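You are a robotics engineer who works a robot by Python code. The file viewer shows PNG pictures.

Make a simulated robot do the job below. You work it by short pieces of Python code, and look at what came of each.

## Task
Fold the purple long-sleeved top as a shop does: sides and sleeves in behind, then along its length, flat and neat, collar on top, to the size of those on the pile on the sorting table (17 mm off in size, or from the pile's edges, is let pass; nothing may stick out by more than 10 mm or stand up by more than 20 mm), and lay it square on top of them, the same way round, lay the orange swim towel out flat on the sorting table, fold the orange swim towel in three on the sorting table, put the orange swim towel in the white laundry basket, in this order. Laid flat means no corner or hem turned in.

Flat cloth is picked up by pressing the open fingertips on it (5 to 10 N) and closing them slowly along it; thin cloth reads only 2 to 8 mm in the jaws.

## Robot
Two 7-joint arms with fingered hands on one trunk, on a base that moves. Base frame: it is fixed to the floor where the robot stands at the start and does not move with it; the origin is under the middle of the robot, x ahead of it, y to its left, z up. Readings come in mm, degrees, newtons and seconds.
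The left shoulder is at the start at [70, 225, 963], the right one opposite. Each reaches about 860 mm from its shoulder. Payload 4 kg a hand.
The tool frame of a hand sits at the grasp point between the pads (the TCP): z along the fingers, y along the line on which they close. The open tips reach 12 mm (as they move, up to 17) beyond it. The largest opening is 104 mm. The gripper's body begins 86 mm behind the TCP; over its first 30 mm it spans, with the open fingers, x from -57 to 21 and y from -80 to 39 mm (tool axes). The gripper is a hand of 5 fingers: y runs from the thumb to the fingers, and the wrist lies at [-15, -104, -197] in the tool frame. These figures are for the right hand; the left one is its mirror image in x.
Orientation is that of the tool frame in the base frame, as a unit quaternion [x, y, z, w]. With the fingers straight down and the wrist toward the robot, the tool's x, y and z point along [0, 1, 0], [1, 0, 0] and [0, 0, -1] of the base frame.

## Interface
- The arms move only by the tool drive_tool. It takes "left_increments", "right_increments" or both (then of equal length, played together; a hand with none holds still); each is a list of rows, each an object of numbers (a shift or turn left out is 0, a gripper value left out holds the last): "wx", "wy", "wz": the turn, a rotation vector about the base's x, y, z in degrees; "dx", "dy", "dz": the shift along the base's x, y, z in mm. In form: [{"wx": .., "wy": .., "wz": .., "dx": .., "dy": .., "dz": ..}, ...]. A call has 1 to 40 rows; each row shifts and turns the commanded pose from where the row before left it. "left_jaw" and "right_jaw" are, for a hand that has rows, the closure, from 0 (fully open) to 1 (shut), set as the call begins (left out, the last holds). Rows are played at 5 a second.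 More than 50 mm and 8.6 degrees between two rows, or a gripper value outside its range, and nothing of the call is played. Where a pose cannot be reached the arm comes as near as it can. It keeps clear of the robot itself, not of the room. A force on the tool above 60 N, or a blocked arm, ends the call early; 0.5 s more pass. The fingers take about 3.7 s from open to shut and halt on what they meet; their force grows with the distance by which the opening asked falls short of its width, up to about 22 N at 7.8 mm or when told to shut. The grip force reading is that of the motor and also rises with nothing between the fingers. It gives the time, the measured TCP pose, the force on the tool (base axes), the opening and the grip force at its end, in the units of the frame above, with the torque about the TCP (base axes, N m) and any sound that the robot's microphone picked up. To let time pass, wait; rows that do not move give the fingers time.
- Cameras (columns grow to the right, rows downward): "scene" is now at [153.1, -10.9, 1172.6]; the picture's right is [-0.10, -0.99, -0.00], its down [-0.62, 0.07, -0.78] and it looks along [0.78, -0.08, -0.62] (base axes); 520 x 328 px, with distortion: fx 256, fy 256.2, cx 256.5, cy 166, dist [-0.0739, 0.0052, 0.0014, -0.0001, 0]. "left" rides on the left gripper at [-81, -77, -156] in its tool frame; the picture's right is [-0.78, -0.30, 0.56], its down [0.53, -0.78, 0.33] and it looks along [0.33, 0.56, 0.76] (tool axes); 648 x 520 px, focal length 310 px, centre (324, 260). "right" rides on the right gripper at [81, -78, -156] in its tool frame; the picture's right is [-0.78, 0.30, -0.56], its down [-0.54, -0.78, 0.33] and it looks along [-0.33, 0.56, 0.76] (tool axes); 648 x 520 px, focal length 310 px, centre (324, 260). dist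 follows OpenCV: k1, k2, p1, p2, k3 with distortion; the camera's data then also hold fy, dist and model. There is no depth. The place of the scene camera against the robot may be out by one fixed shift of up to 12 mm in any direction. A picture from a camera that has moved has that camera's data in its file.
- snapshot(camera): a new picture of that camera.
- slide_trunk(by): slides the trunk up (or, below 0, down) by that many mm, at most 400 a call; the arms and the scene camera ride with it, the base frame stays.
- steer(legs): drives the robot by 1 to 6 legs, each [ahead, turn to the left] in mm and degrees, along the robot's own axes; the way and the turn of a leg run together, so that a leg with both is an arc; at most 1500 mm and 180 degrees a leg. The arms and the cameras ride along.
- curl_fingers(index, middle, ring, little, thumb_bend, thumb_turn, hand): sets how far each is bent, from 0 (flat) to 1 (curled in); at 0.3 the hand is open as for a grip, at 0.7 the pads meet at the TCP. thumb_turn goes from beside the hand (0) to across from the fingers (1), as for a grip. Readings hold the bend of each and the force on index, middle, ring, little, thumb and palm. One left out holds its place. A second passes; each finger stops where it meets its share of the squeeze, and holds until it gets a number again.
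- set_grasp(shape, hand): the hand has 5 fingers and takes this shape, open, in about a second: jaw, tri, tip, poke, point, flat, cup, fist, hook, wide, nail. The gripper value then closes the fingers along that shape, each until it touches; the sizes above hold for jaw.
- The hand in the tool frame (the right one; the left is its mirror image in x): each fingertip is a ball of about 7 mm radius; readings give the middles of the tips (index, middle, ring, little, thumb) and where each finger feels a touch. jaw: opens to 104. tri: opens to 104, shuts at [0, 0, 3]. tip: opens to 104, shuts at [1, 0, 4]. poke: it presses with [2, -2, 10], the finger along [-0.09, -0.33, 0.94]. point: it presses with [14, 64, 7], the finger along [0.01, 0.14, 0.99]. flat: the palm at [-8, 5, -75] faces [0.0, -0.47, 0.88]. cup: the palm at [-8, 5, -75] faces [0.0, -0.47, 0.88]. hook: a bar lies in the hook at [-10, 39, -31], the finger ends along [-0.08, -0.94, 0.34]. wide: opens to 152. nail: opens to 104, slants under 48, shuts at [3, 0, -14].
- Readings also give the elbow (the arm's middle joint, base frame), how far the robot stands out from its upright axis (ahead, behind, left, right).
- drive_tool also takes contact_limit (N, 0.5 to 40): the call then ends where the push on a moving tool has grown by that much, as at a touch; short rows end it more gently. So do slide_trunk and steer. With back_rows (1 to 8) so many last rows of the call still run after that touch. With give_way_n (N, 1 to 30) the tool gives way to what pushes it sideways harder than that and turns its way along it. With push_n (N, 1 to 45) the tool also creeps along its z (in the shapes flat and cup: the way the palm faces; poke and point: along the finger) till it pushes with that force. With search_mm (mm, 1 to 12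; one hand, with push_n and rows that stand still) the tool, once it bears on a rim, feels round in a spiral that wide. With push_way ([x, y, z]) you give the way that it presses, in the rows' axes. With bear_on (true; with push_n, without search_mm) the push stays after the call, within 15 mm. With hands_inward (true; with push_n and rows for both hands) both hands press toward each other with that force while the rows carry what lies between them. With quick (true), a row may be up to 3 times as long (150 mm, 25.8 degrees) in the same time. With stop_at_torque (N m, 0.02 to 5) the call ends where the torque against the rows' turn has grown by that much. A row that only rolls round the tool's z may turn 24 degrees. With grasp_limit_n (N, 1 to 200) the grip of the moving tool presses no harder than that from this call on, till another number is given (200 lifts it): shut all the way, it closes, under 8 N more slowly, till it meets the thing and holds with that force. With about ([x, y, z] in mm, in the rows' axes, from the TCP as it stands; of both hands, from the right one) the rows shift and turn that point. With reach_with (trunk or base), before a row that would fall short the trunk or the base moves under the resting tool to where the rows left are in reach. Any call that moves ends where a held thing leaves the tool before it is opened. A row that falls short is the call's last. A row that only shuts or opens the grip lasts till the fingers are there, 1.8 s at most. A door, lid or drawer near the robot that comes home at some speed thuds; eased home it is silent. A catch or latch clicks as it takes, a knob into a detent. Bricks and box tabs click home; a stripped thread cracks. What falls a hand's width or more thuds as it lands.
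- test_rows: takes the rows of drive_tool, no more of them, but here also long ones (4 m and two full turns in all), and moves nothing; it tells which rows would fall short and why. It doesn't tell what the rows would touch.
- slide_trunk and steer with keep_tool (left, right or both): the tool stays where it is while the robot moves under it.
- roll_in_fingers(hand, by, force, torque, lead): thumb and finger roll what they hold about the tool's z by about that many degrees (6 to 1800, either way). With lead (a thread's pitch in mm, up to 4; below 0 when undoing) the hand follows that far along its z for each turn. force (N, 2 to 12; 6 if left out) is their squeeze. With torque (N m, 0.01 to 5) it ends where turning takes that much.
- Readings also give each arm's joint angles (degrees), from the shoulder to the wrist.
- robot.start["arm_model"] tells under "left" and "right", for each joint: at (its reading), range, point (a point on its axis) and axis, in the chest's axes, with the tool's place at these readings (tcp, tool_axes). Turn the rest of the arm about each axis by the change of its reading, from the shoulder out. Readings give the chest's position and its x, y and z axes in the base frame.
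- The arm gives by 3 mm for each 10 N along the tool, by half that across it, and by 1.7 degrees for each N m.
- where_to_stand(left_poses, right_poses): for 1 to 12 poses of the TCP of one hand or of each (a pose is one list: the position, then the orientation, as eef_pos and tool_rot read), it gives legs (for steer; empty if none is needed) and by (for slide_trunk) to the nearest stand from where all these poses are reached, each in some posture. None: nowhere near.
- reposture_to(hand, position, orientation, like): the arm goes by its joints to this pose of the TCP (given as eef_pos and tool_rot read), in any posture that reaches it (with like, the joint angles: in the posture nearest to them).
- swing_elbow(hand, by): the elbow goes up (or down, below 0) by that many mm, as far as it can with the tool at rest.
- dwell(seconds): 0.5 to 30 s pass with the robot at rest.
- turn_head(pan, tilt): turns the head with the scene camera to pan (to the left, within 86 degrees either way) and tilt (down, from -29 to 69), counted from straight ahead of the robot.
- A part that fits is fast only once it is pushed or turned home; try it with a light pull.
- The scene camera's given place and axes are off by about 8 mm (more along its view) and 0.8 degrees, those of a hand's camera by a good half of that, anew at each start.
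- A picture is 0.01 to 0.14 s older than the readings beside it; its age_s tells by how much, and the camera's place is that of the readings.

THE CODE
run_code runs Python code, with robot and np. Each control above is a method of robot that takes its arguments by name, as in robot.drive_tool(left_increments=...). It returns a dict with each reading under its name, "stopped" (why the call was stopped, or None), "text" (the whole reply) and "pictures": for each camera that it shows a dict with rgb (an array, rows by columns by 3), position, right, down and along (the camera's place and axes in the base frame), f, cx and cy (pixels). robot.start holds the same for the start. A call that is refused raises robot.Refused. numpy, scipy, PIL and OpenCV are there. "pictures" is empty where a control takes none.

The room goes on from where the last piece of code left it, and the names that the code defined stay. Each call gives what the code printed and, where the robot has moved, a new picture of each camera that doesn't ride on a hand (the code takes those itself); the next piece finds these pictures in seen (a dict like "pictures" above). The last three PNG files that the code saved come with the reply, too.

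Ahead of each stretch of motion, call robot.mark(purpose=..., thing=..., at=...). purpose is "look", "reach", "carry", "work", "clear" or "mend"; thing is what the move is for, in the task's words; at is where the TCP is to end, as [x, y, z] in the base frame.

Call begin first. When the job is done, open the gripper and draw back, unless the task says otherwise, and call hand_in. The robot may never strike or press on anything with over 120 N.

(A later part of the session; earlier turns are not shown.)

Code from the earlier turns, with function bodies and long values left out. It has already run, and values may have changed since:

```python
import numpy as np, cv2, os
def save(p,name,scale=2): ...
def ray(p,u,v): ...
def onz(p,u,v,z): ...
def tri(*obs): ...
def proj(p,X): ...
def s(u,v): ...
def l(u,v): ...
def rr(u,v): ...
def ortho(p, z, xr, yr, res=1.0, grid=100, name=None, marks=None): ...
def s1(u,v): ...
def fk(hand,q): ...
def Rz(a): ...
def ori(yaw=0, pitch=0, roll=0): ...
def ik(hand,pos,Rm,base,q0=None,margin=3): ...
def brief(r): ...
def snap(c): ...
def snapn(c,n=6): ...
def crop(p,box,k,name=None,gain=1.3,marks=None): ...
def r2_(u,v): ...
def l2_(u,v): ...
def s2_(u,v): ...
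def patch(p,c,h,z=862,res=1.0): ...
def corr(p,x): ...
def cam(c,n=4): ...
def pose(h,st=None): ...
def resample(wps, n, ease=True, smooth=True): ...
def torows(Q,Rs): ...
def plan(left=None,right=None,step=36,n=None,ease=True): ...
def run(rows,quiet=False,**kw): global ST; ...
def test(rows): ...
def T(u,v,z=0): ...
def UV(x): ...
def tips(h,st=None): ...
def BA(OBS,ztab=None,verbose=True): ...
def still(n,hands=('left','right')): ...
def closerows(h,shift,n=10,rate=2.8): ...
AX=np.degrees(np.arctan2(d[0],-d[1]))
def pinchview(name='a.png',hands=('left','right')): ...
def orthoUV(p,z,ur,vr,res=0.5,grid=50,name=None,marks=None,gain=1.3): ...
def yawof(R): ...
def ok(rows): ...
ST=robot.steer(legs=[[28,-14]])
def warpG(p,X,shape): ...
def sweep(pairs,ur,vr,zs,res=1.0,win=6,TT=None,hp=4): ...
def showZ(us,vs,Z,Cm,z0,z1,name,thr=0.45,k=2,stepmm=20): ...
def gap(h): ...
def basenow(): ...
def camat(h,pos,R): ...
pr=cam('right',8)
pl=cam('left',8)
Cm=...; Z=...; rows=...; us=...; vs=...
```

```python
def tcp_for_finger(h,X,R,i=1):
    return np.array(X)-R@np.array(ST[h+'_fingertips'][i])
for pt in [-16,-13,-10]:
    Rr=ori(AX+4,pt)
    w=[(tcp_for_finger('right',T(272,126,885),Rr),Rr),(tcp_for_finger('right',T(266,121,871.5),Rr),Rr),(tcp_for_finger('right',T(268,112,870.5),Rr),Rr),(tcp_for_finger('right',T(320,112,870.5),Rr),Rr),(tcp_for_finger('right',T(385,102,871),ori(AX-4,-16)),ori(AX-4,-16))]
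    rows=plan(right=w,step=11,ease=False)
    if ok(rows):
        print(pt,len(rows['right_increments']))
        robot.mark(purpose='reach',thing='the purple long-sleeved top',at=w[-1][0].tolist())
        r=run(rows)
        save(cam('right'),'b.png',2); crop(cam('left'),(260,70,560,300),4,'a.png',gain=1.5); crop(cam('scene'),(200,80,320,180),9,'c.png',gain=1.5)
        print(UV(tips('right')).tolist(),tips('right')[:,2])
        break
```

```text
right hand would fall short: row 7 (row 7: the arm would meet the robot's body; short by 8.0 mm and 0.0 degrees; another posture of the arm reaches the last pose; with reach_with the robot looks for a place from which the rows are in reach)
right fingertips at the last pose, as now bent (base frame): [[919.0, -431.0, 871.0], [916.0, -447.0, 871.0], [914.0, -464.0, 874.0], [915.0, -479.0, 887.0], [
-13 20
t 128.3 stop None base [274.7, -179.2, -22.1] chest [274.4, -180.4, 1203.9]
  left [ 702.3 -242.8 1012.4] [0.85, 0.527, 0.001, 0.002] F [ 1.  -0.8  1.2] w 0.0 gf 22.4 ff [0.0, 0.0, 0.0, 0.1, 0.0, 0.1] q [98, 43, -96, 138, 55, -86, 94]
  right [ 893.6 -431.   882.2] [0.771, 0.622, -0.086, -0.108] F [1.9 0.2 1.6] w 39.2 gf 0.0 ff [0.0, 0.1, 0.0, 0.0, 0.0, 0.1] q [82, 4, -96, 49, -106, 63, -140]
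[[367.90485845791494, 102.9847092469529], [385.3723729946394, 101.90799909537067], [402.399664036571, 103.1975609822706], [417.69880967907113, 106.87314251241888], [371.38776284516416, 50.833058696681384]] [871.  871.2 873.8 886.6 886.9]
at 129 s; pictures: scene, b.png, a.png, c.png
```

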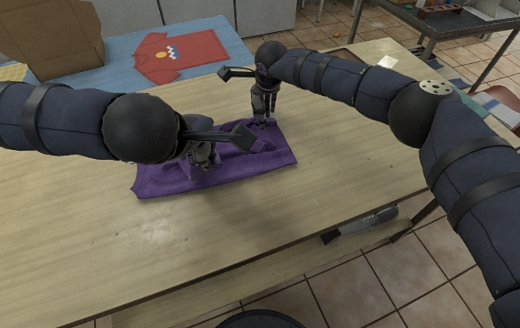

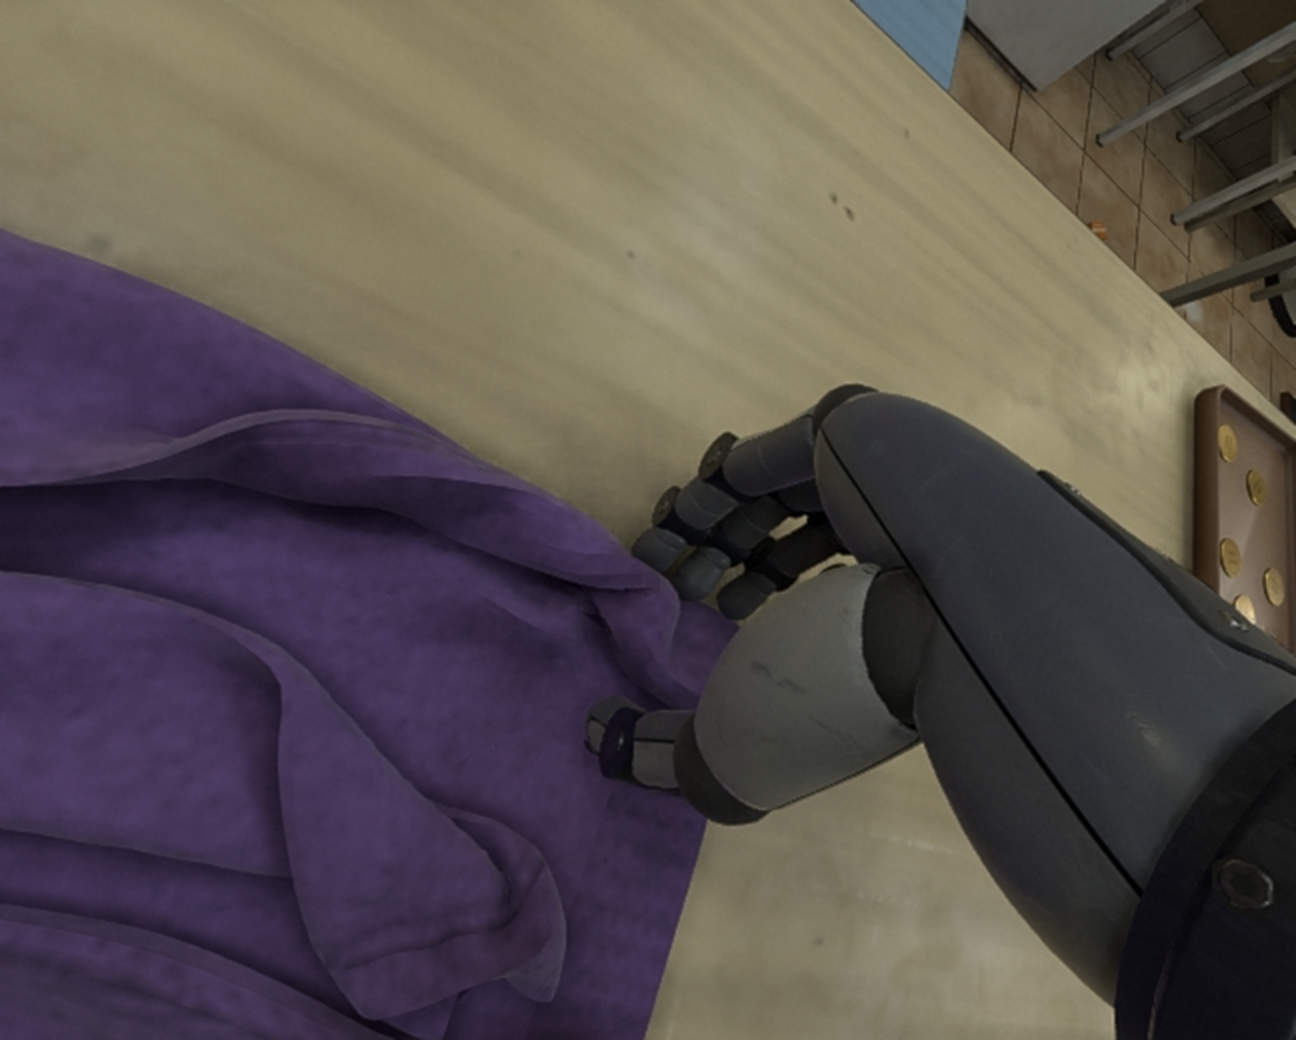

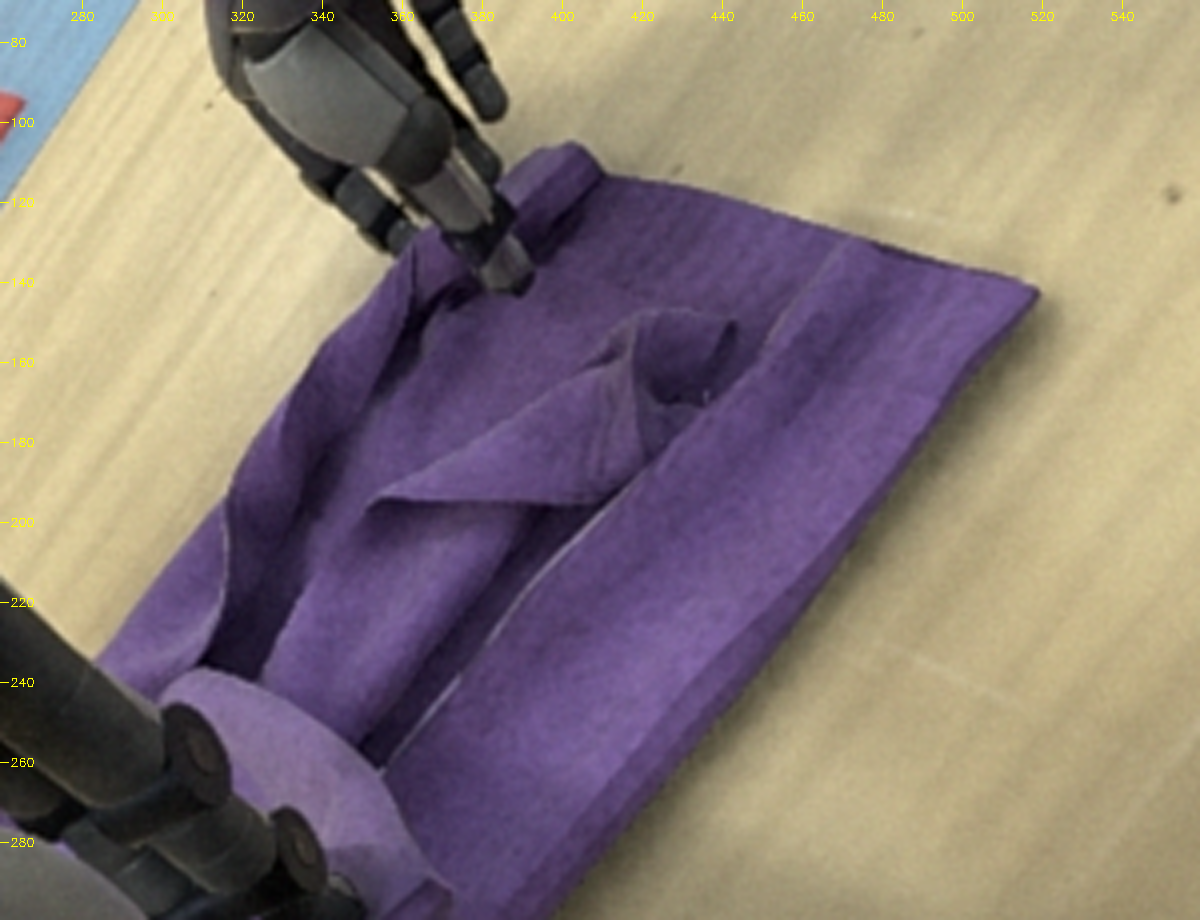

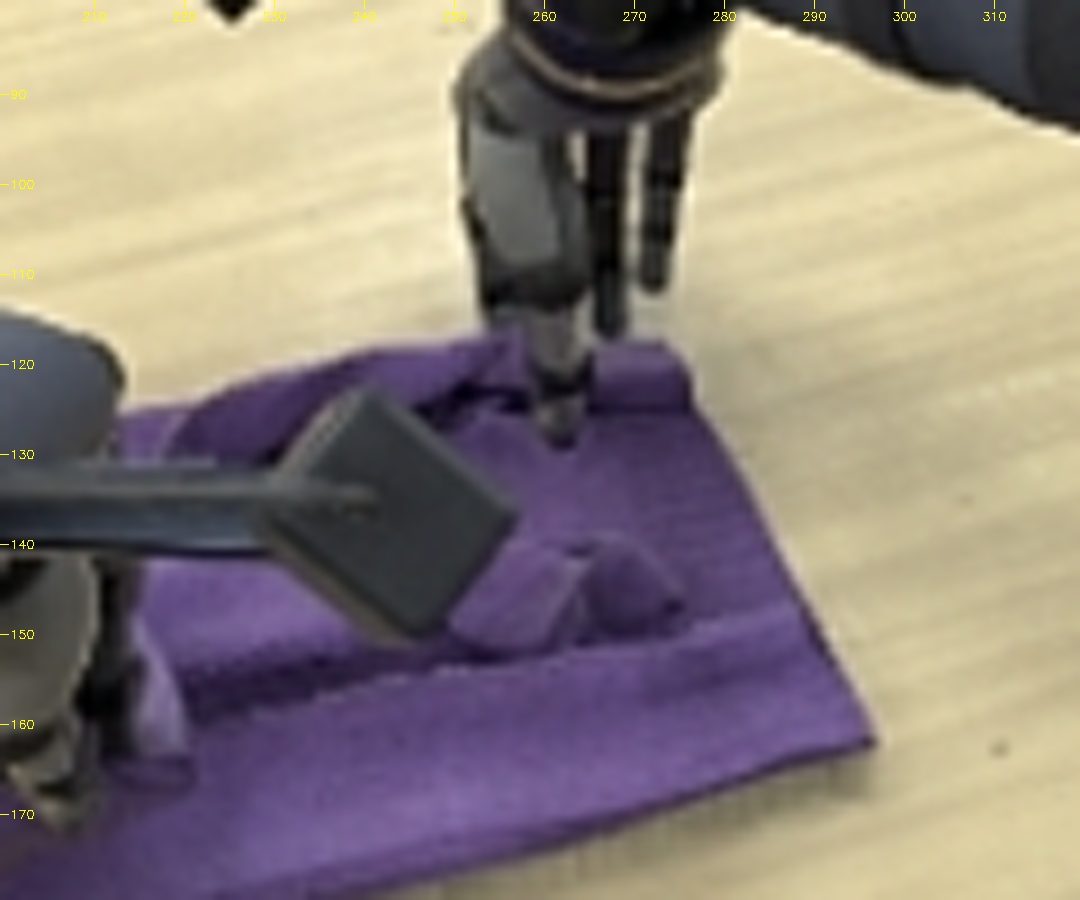

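```python
pr=cam('right',8); pl=cam('left',8)
us,vs,Z,Cm=sweep([(pr,pl)],(220,440),(20,130),np.arange(855,915,1.0),win=3,hp=3)
showZ(us,vs,Z,Cm,861,901,'c.png',k=6,stepmm=8,thr=0.4)
orthoUV(pr,880,(220,440),(20,130),0.18,grid=10,name='a.png',gain=1.7,marks=tips('right'))
orthoUV(pl,880,(220,440),(20,130),0.18,grid=10,name='b.png',gain=1.7,marks=tips('right'));
```

```text
at 129 s; pictures: c.png, a.png, b.png
```

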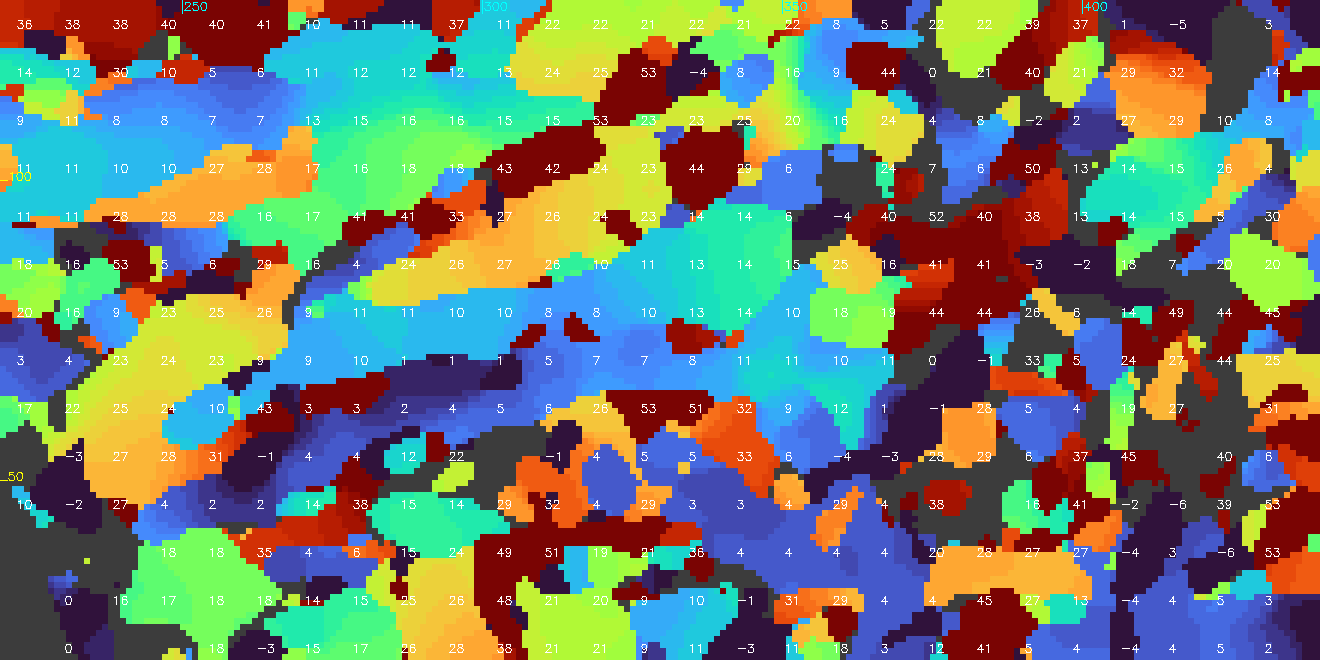

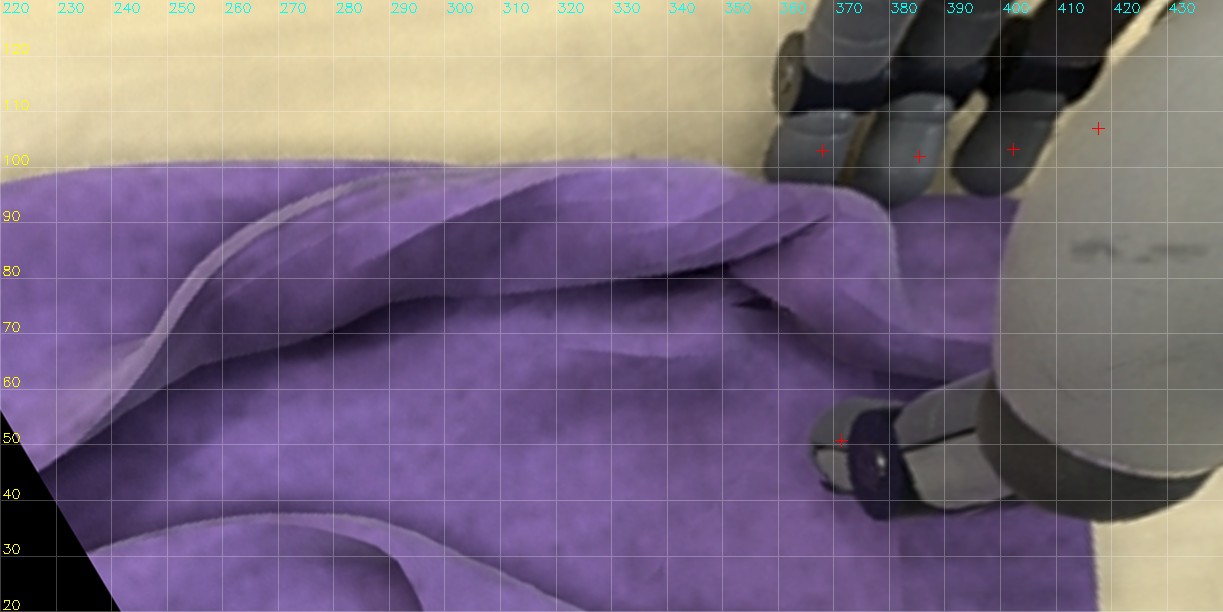

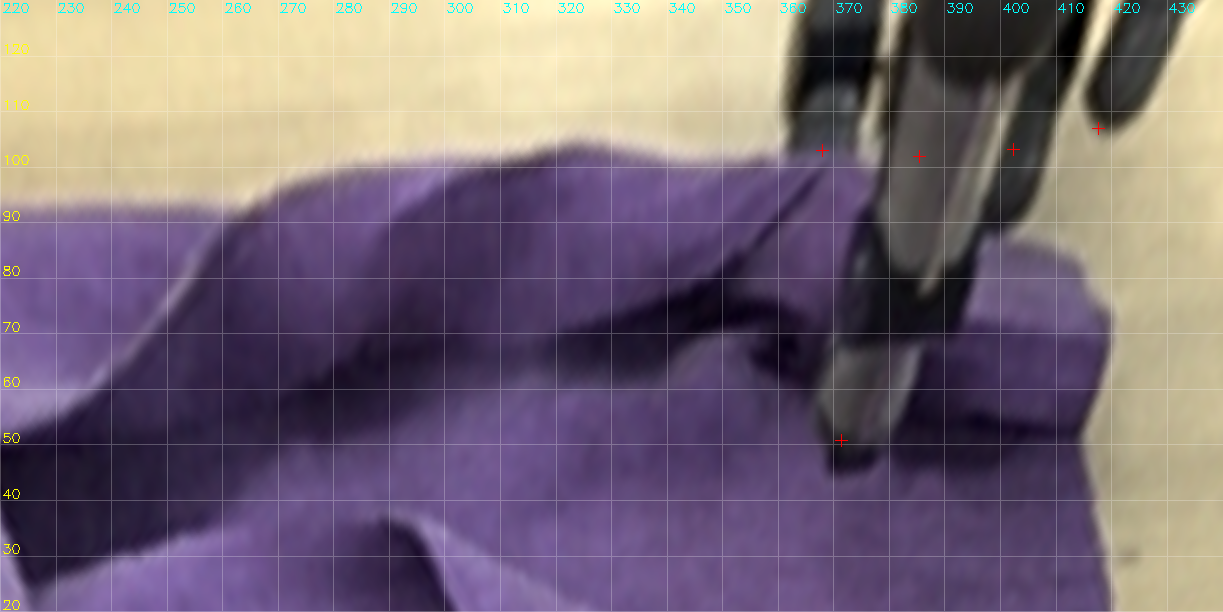

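```python
Rr=ori(AX+3,-5)
w=[(T(372,86,888),ori(AX,-13)),(T(330,87,888),ori(AX+2,-8)),(T(308,85,884),Rr)]
rows=plan(right=w,step=16)
if ok(rows):
    robot.mark(purpose='reach',thing='the purple long-sleeved top',at=w[-1][0].tolist())
    r=run(rows,quiet=True)
    print(UV(tips('right')).tolist(),tips('right')[:,2])
    r=run({'right_increments':closerows('right',3,n=9,rate=0.6)},right_jaw=1)
    print(r['right_fingertips'],gap('right'))
    save(cam('right'),'b.png',2); pinchview('a.png',('right',))
```

```text
[[299.9887248093813, 110.46369565108964], [317.46500370407495, 111.35646524157846], [334.2423176834883, 114.06855917807765], [349.0752087774336, 117.01244834577737], [309.52927279358425, 56.99211838963486]] [877.6 878.  881.1 894.6 883.7]
t 134.1 stop None base [274.7, -179.2, -22.1] chest [274.4, -180.2, 1203.9]
  left [ 702.3 -242.6 1012.4] [0.85, 0.527, 0.001, 0.002] F [ 0.  -1.5  1.9] w 0.0 gf 22.1 ff [0.0, 0.1, 0.1, 0.0, 0.1, 0.0] q [98, 43, -96, 138, 55, -86, 94]
  right [ 912.8 -368.3  883.9] [0.74, 0.671, -0.031, -0.033] F [0.3 2.1 0.9] w 0.0 gf 22.1 ff [0.1, 0.1, 0.1, 0.0, 0.0, 0.0] q [82, 1, -99, 56, -116, 55, -131]
[[5.8, 3.0, 4.0], [-12.8, 0.0, 4.4], [-27.9, -0.1, -0.7], [-41.8, 1.3, -12.3], [-1.0, -7.1, 3.4]] 10.1
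at 134 s; pictures: scene, b.png, a.png
```

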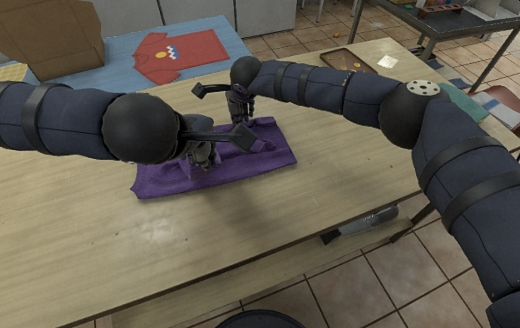

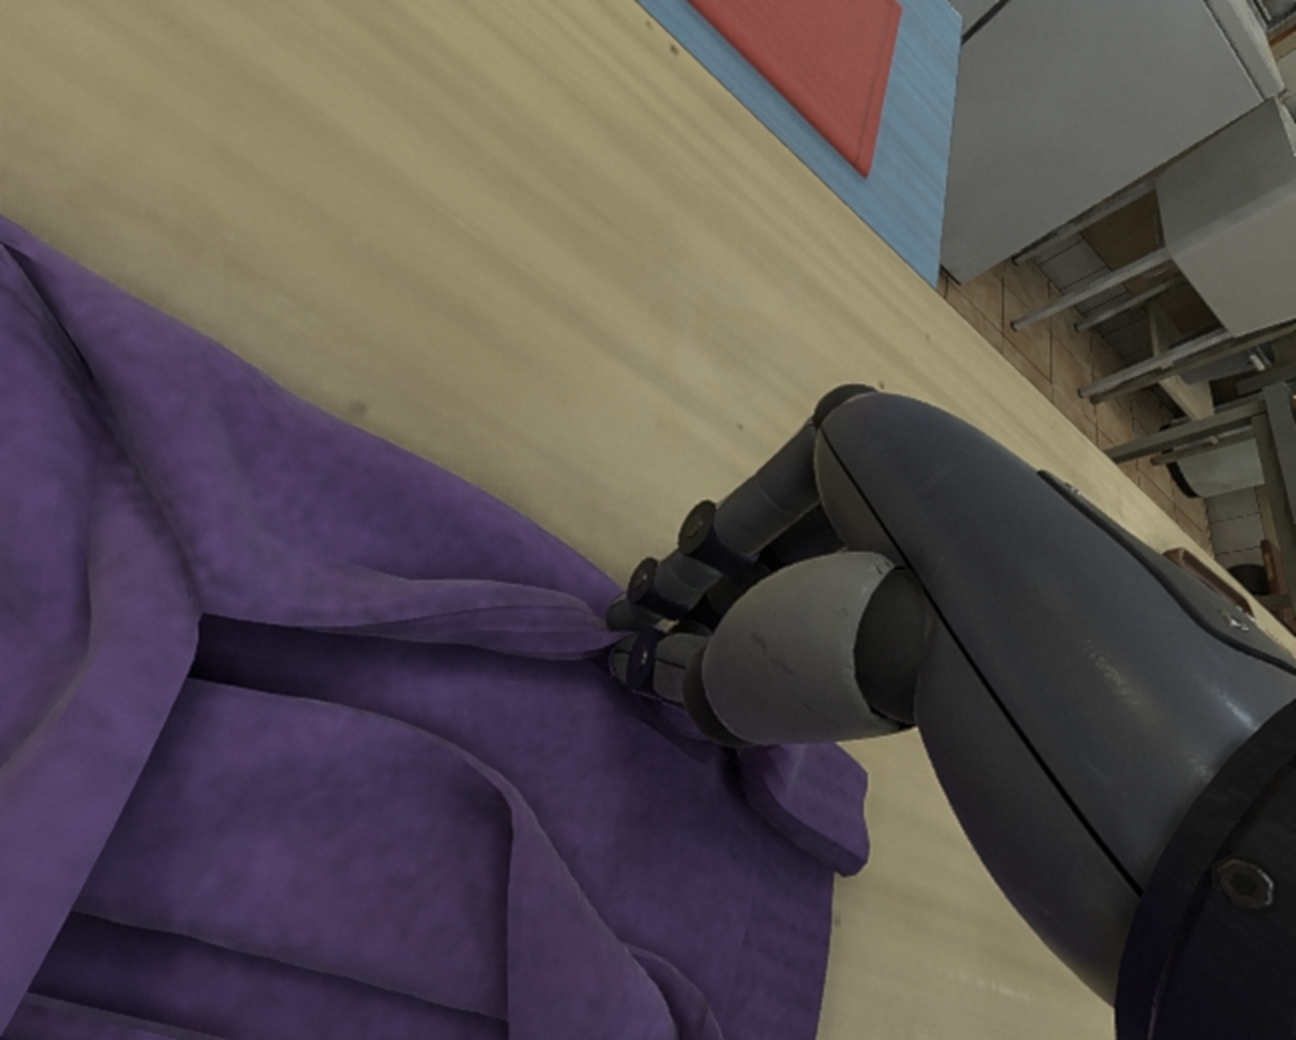

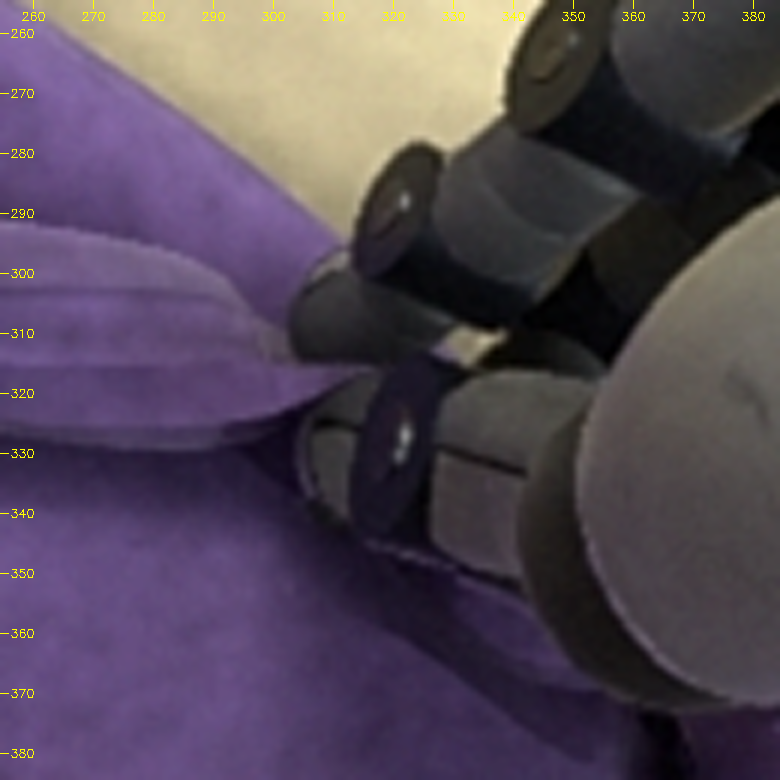

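```python
robot.mark(purpose='work',thing='the purple long-sleeved top',at=T(312,34,902).tolist())
rows=plan(right=[(T(311,88,925),ori(AX,0)),(T(312,58,925),ori(AX,12)),(T(312,34,904),ori(AX,22))],step=14)
if ok(rows):
    r=run(rows)
    pr=cam('right'); pl=cam('left'); save(pr,'b.png',2); crop(pl,(260,70,560,300),4,'a.png',gain=1.5); orthoUV(cam('scene'),876,(-50,500),(-120,200),0.5,name='c.png')
```

```text
t 136.9 stop None base [274.7, -179.2, -22.1] chest [274.6, -180.0, 1203.1]
  left [ 702.4 -242.4 1012.4] [0.85, 0.527, 0.001, 0.002] F [ 0.  -0.8  2.5] w 0.0 gf 22.5 ff [0.1, 0.1, 0.0, 0.0, 0.1, 0.0] q [98, 43, -96, 138, 56, -87, 94]
  right [ 857.5 -364.1  904.3] [0.743, 0.642, 0.122, 0.144] F [1.  1.3 1.6] w 0.0 gf 22.0 ff [0.1, 0.1, 0.0, 0.0, 0.1, 0.0] q [82, 15, -108, 95, -164, 62, -84]
at 137 s; pictures: scene, b.png, a.png, c.png
```

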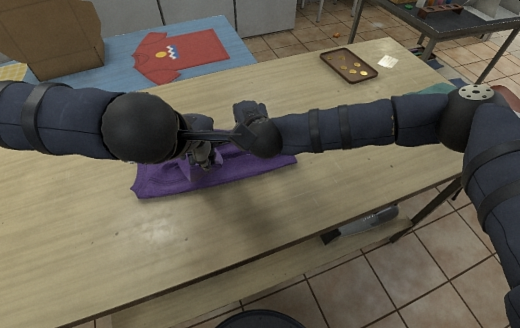

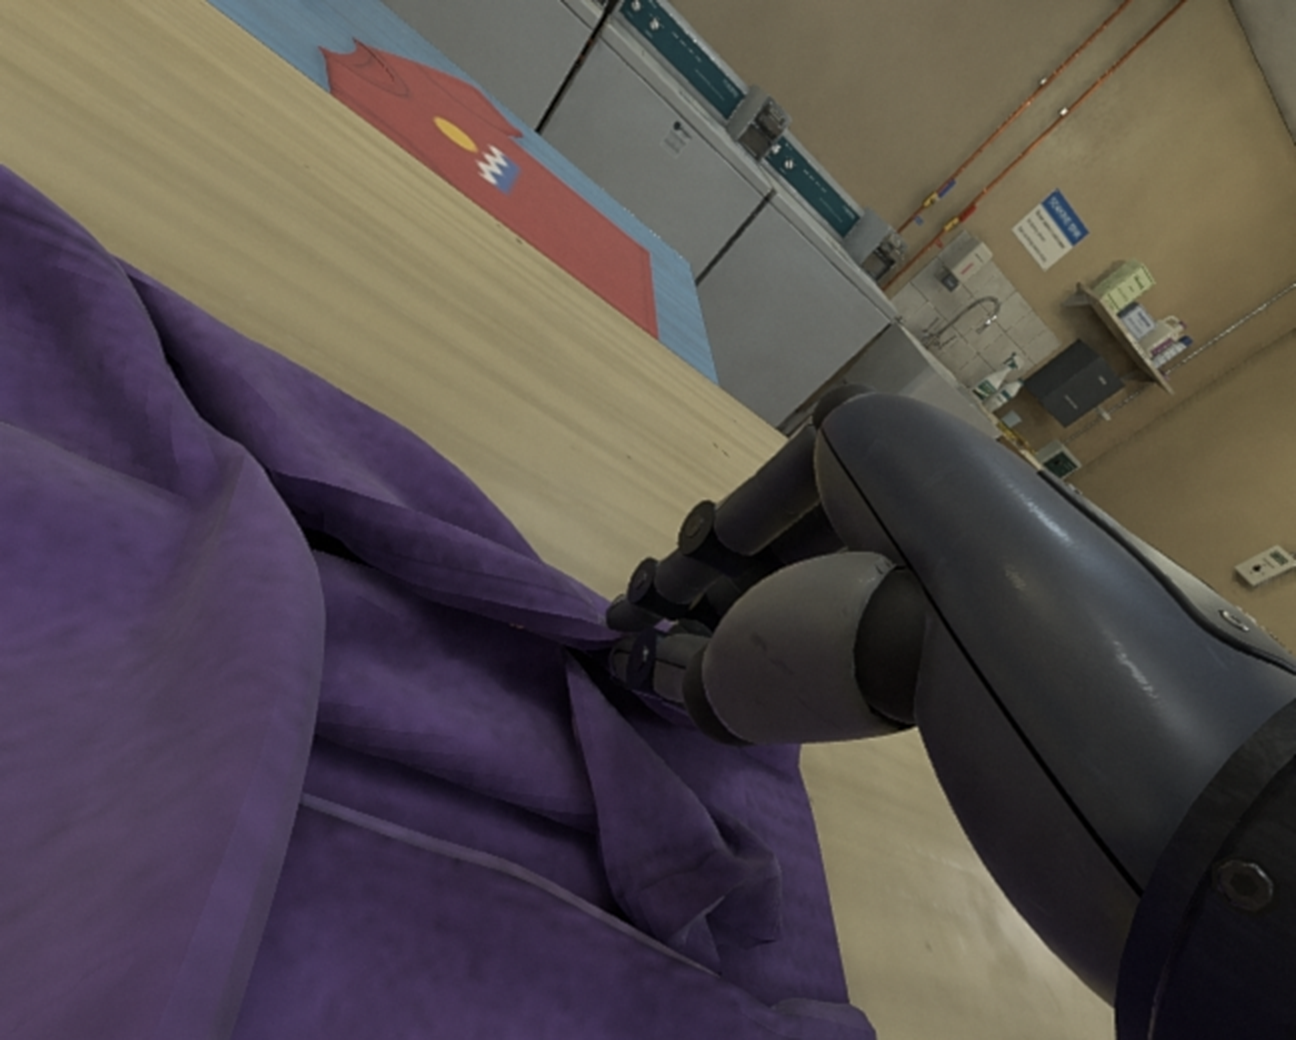

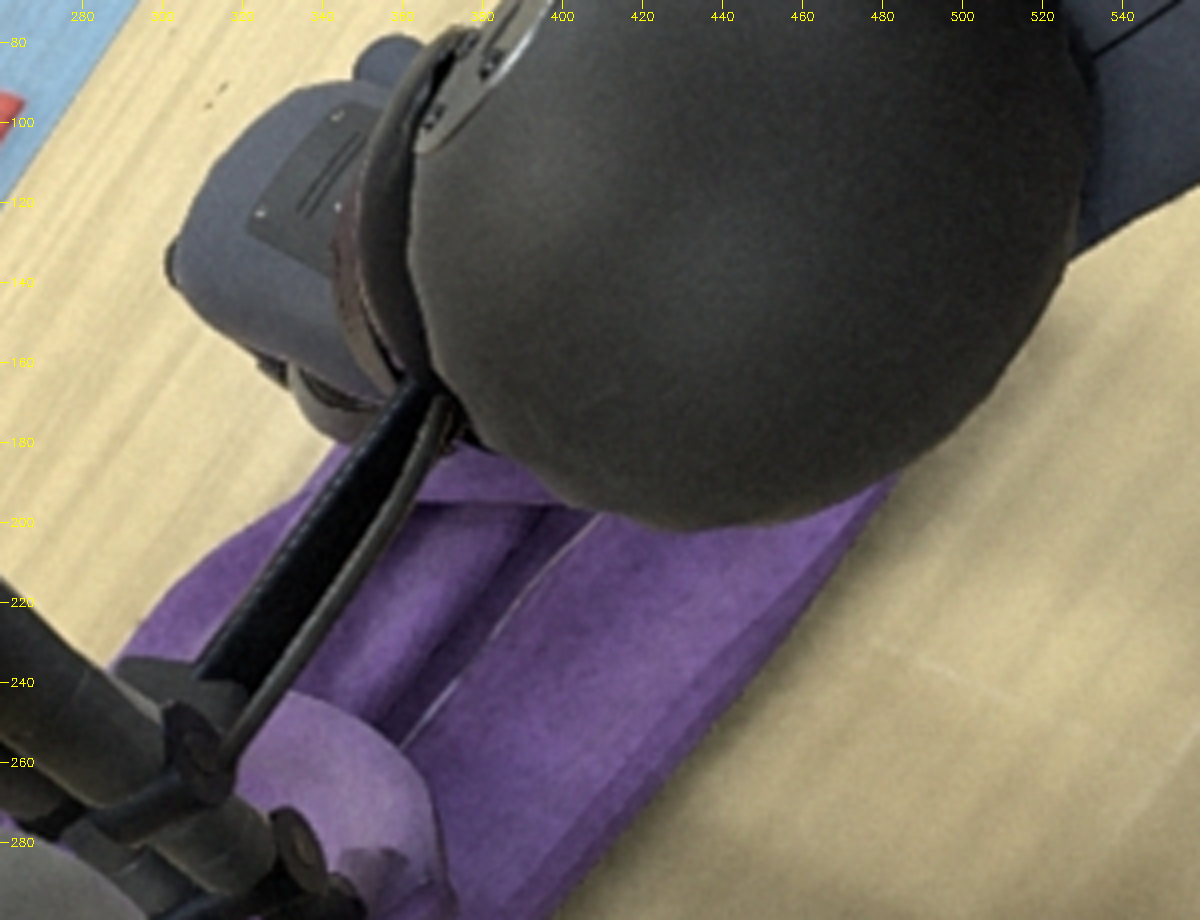

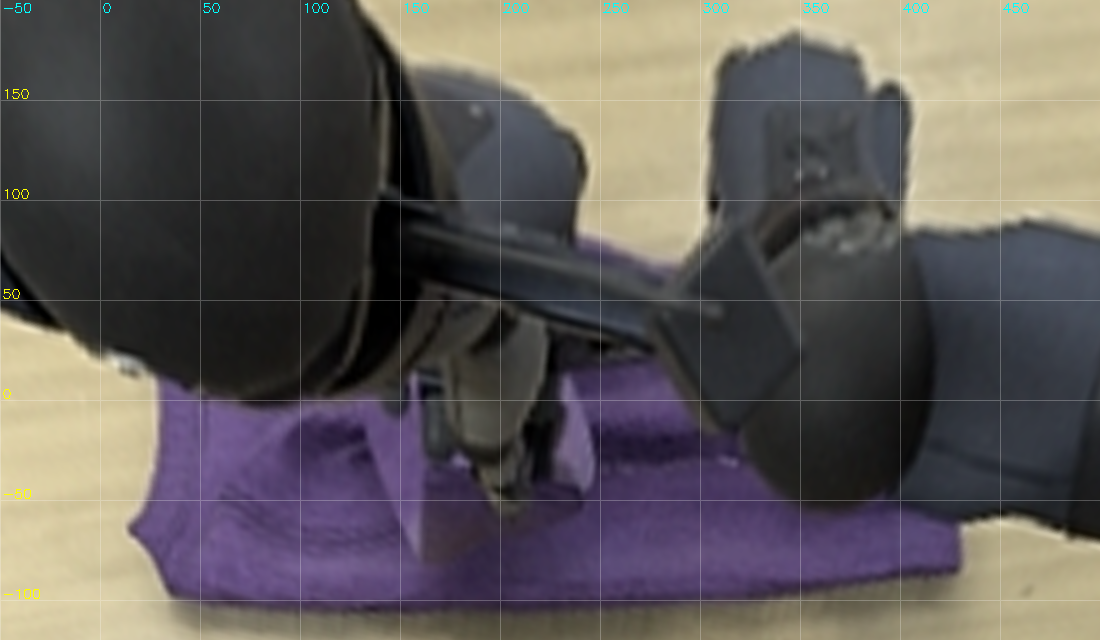

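```python
robot.mark(purpose='work',thing='the purple long-sleeved top',at=T(315,58,897).tolist())
rows=plan(right=[(T(315,52,908),ori(AX,6)),(T(315,58,897),ori(AX,2))],n=6)
if ok(rows):
    r=run(rows)
    pr=cam('right'); pl=cam('left'); save(pr,'b.png',2); crop(pl,(260,70,560,300),4,'a.png',gain=1.5); orthoUV(pr,876,(100,460),(-60,140),0.3,grid=20,name='c.png',gain=1.6)
```

```text
t 138.6 stop None base [274.7, -179.2, -22.1] chest [274.5, -180.2, 1203.2]
  left [ 702.4 -242.6 1012.4] [0.85, 0.526, 0.001, 0.002] F [-0.1 -0.8  2.5] w 0.0 gf 22.0 ff [0.0, 0.0, 0.0, 0.0, 0.1, 0.0] q [98, 43, -96, 138, 56, -87, 94]
  right [ 882.9 -371.2  897.1] [0.757, 0.653, 0.013, 0.013] F [0.9 0.4 1.5] w 0.0 gf 22.2 ff [0.0, 0.0, 0.0, 0.0, 0.0, 0.0] q [87, 9, -106, 76, -128, 54, -108]
at 139 s; pictures: scene, b.png, a.png, c.png
```

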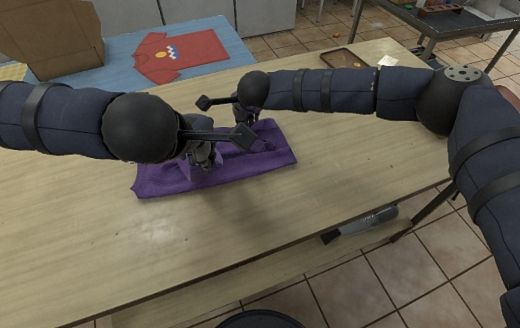

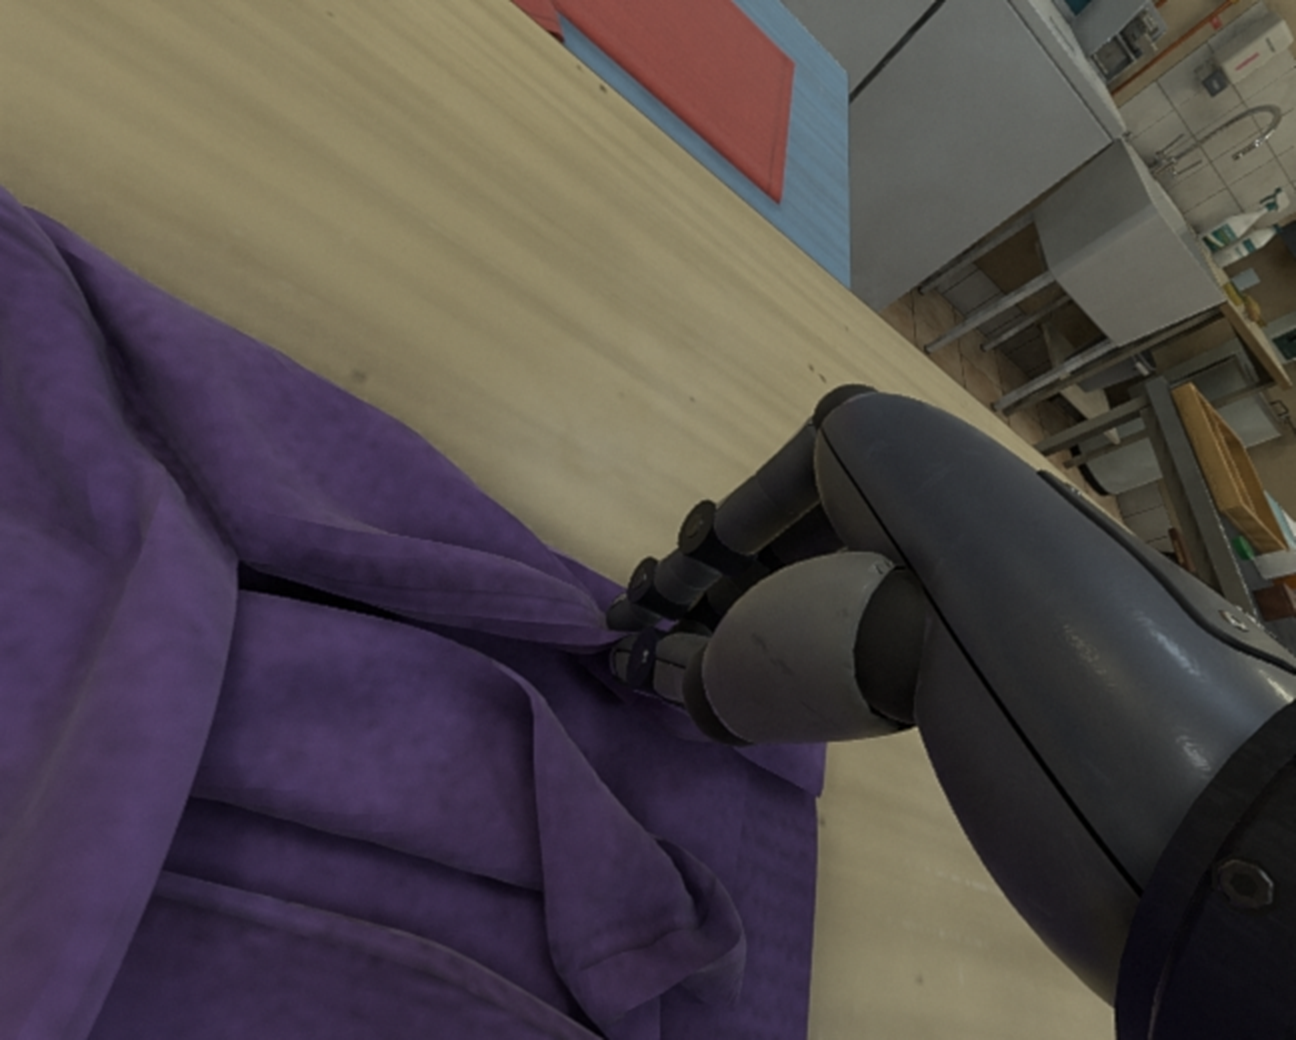

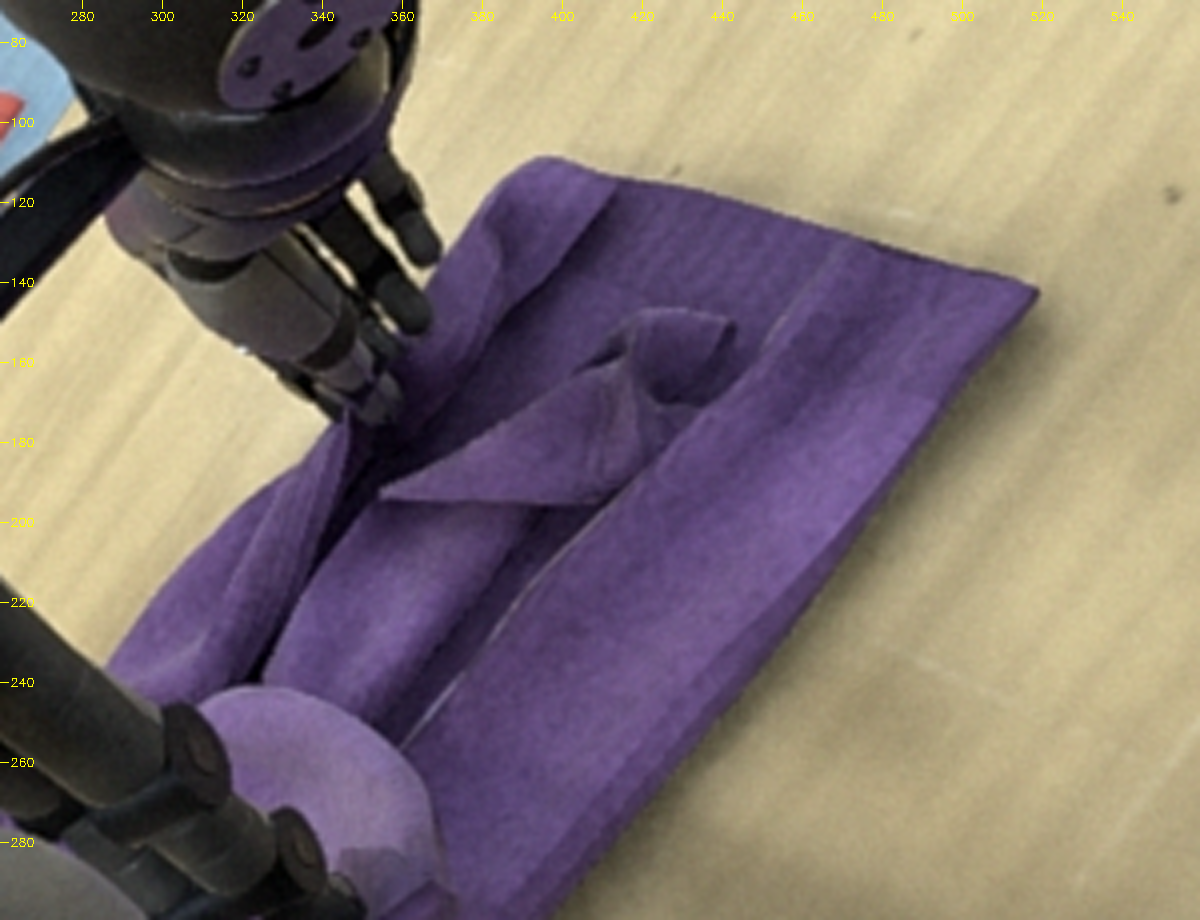

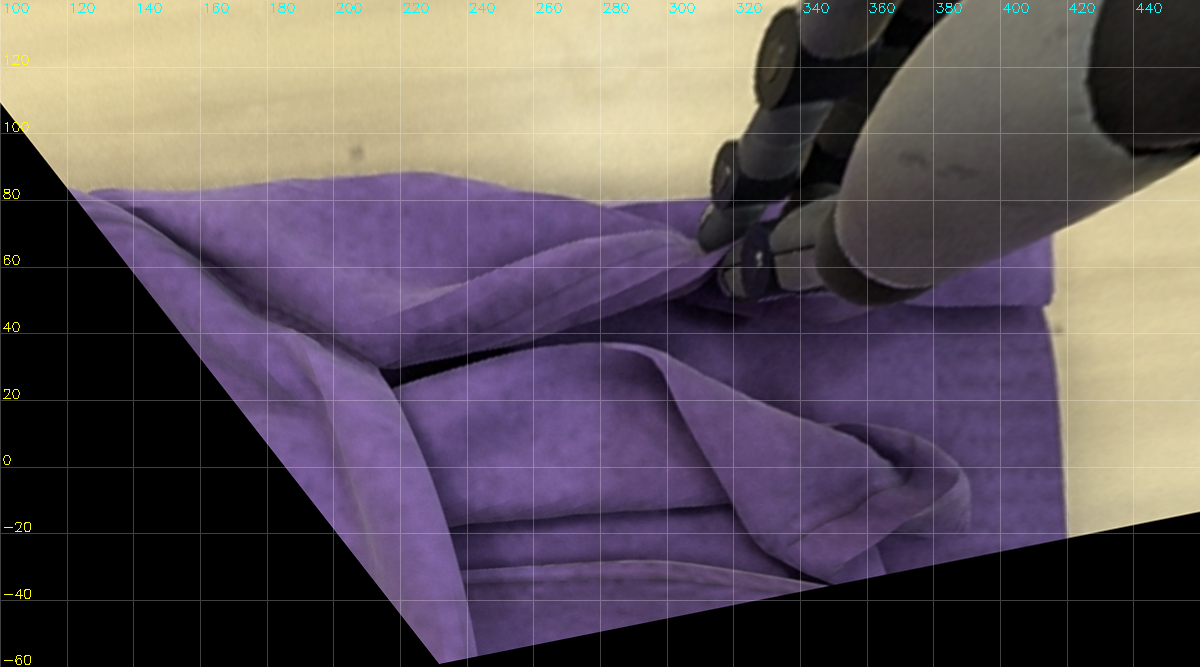

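```python
robot.mark(purpose='clear',thing='the purple long-sleeved top',at=T(520,-20,1030).tolist())
r=run({'right_increments':[dict(dz=-3.0),dict(dz=-3.0),dict(dz=0.0),dict(dz=0.0)]},right_jaw=0.75,quiet=True)
rows=plan(right=[(T(320,56,930),ori(AX,0)),(T(430,30,1000),ori(AX+10,-4)),(T(530,-20,1030),ori(AX+20,-5))],step=30)
if ok(rows): r=run(rows,quiet=True)
robot.mark(purpose='work',thing='the purple long-sleeved top',at=T(275,-95,1030).tolist())
rows=plan(left=[(T(245,-110,1030),ori(AX-30,0)),(T(280,-85,1020),ori(AX-48,0))],step=18)
if ok(rows):
    r=run(rows)
    pl=cam('left'); save(pl,'a.png',2); save(cam('right'),'b.png',2); crop(cam('scene'),(110,60,330,260),6,'c.png')
```

```text
t 144.6 stop None base [274.7, -179.2, -22.1] chest [274.5, -180.4, 1203.4]
  left [ 745.6 -316.1 1019.4] [0.958, 0.288, 0.0, 0.001] F [0.7 0.4 1.4] w 0.0 gf 22.5 ff [0.0, 0.0, 0.0, 0.0, 0.0, 0.0] q [96, 40, -95, 120, 65, -62, 53]
  right [ 773.9 -571.6 1029.5] [0.633, 0.773, -0.033, -0.024] F [ 1.4 -0.8  0.5] w 26.8 gf 0.1 ff [0.1, 0.0, 0.0, 0.0, 0.0, 0.0] q [98, 45, -96, 92, -93, 58, -165]
at 145 s; pictures: scene, a.png, b.png, c.png
```

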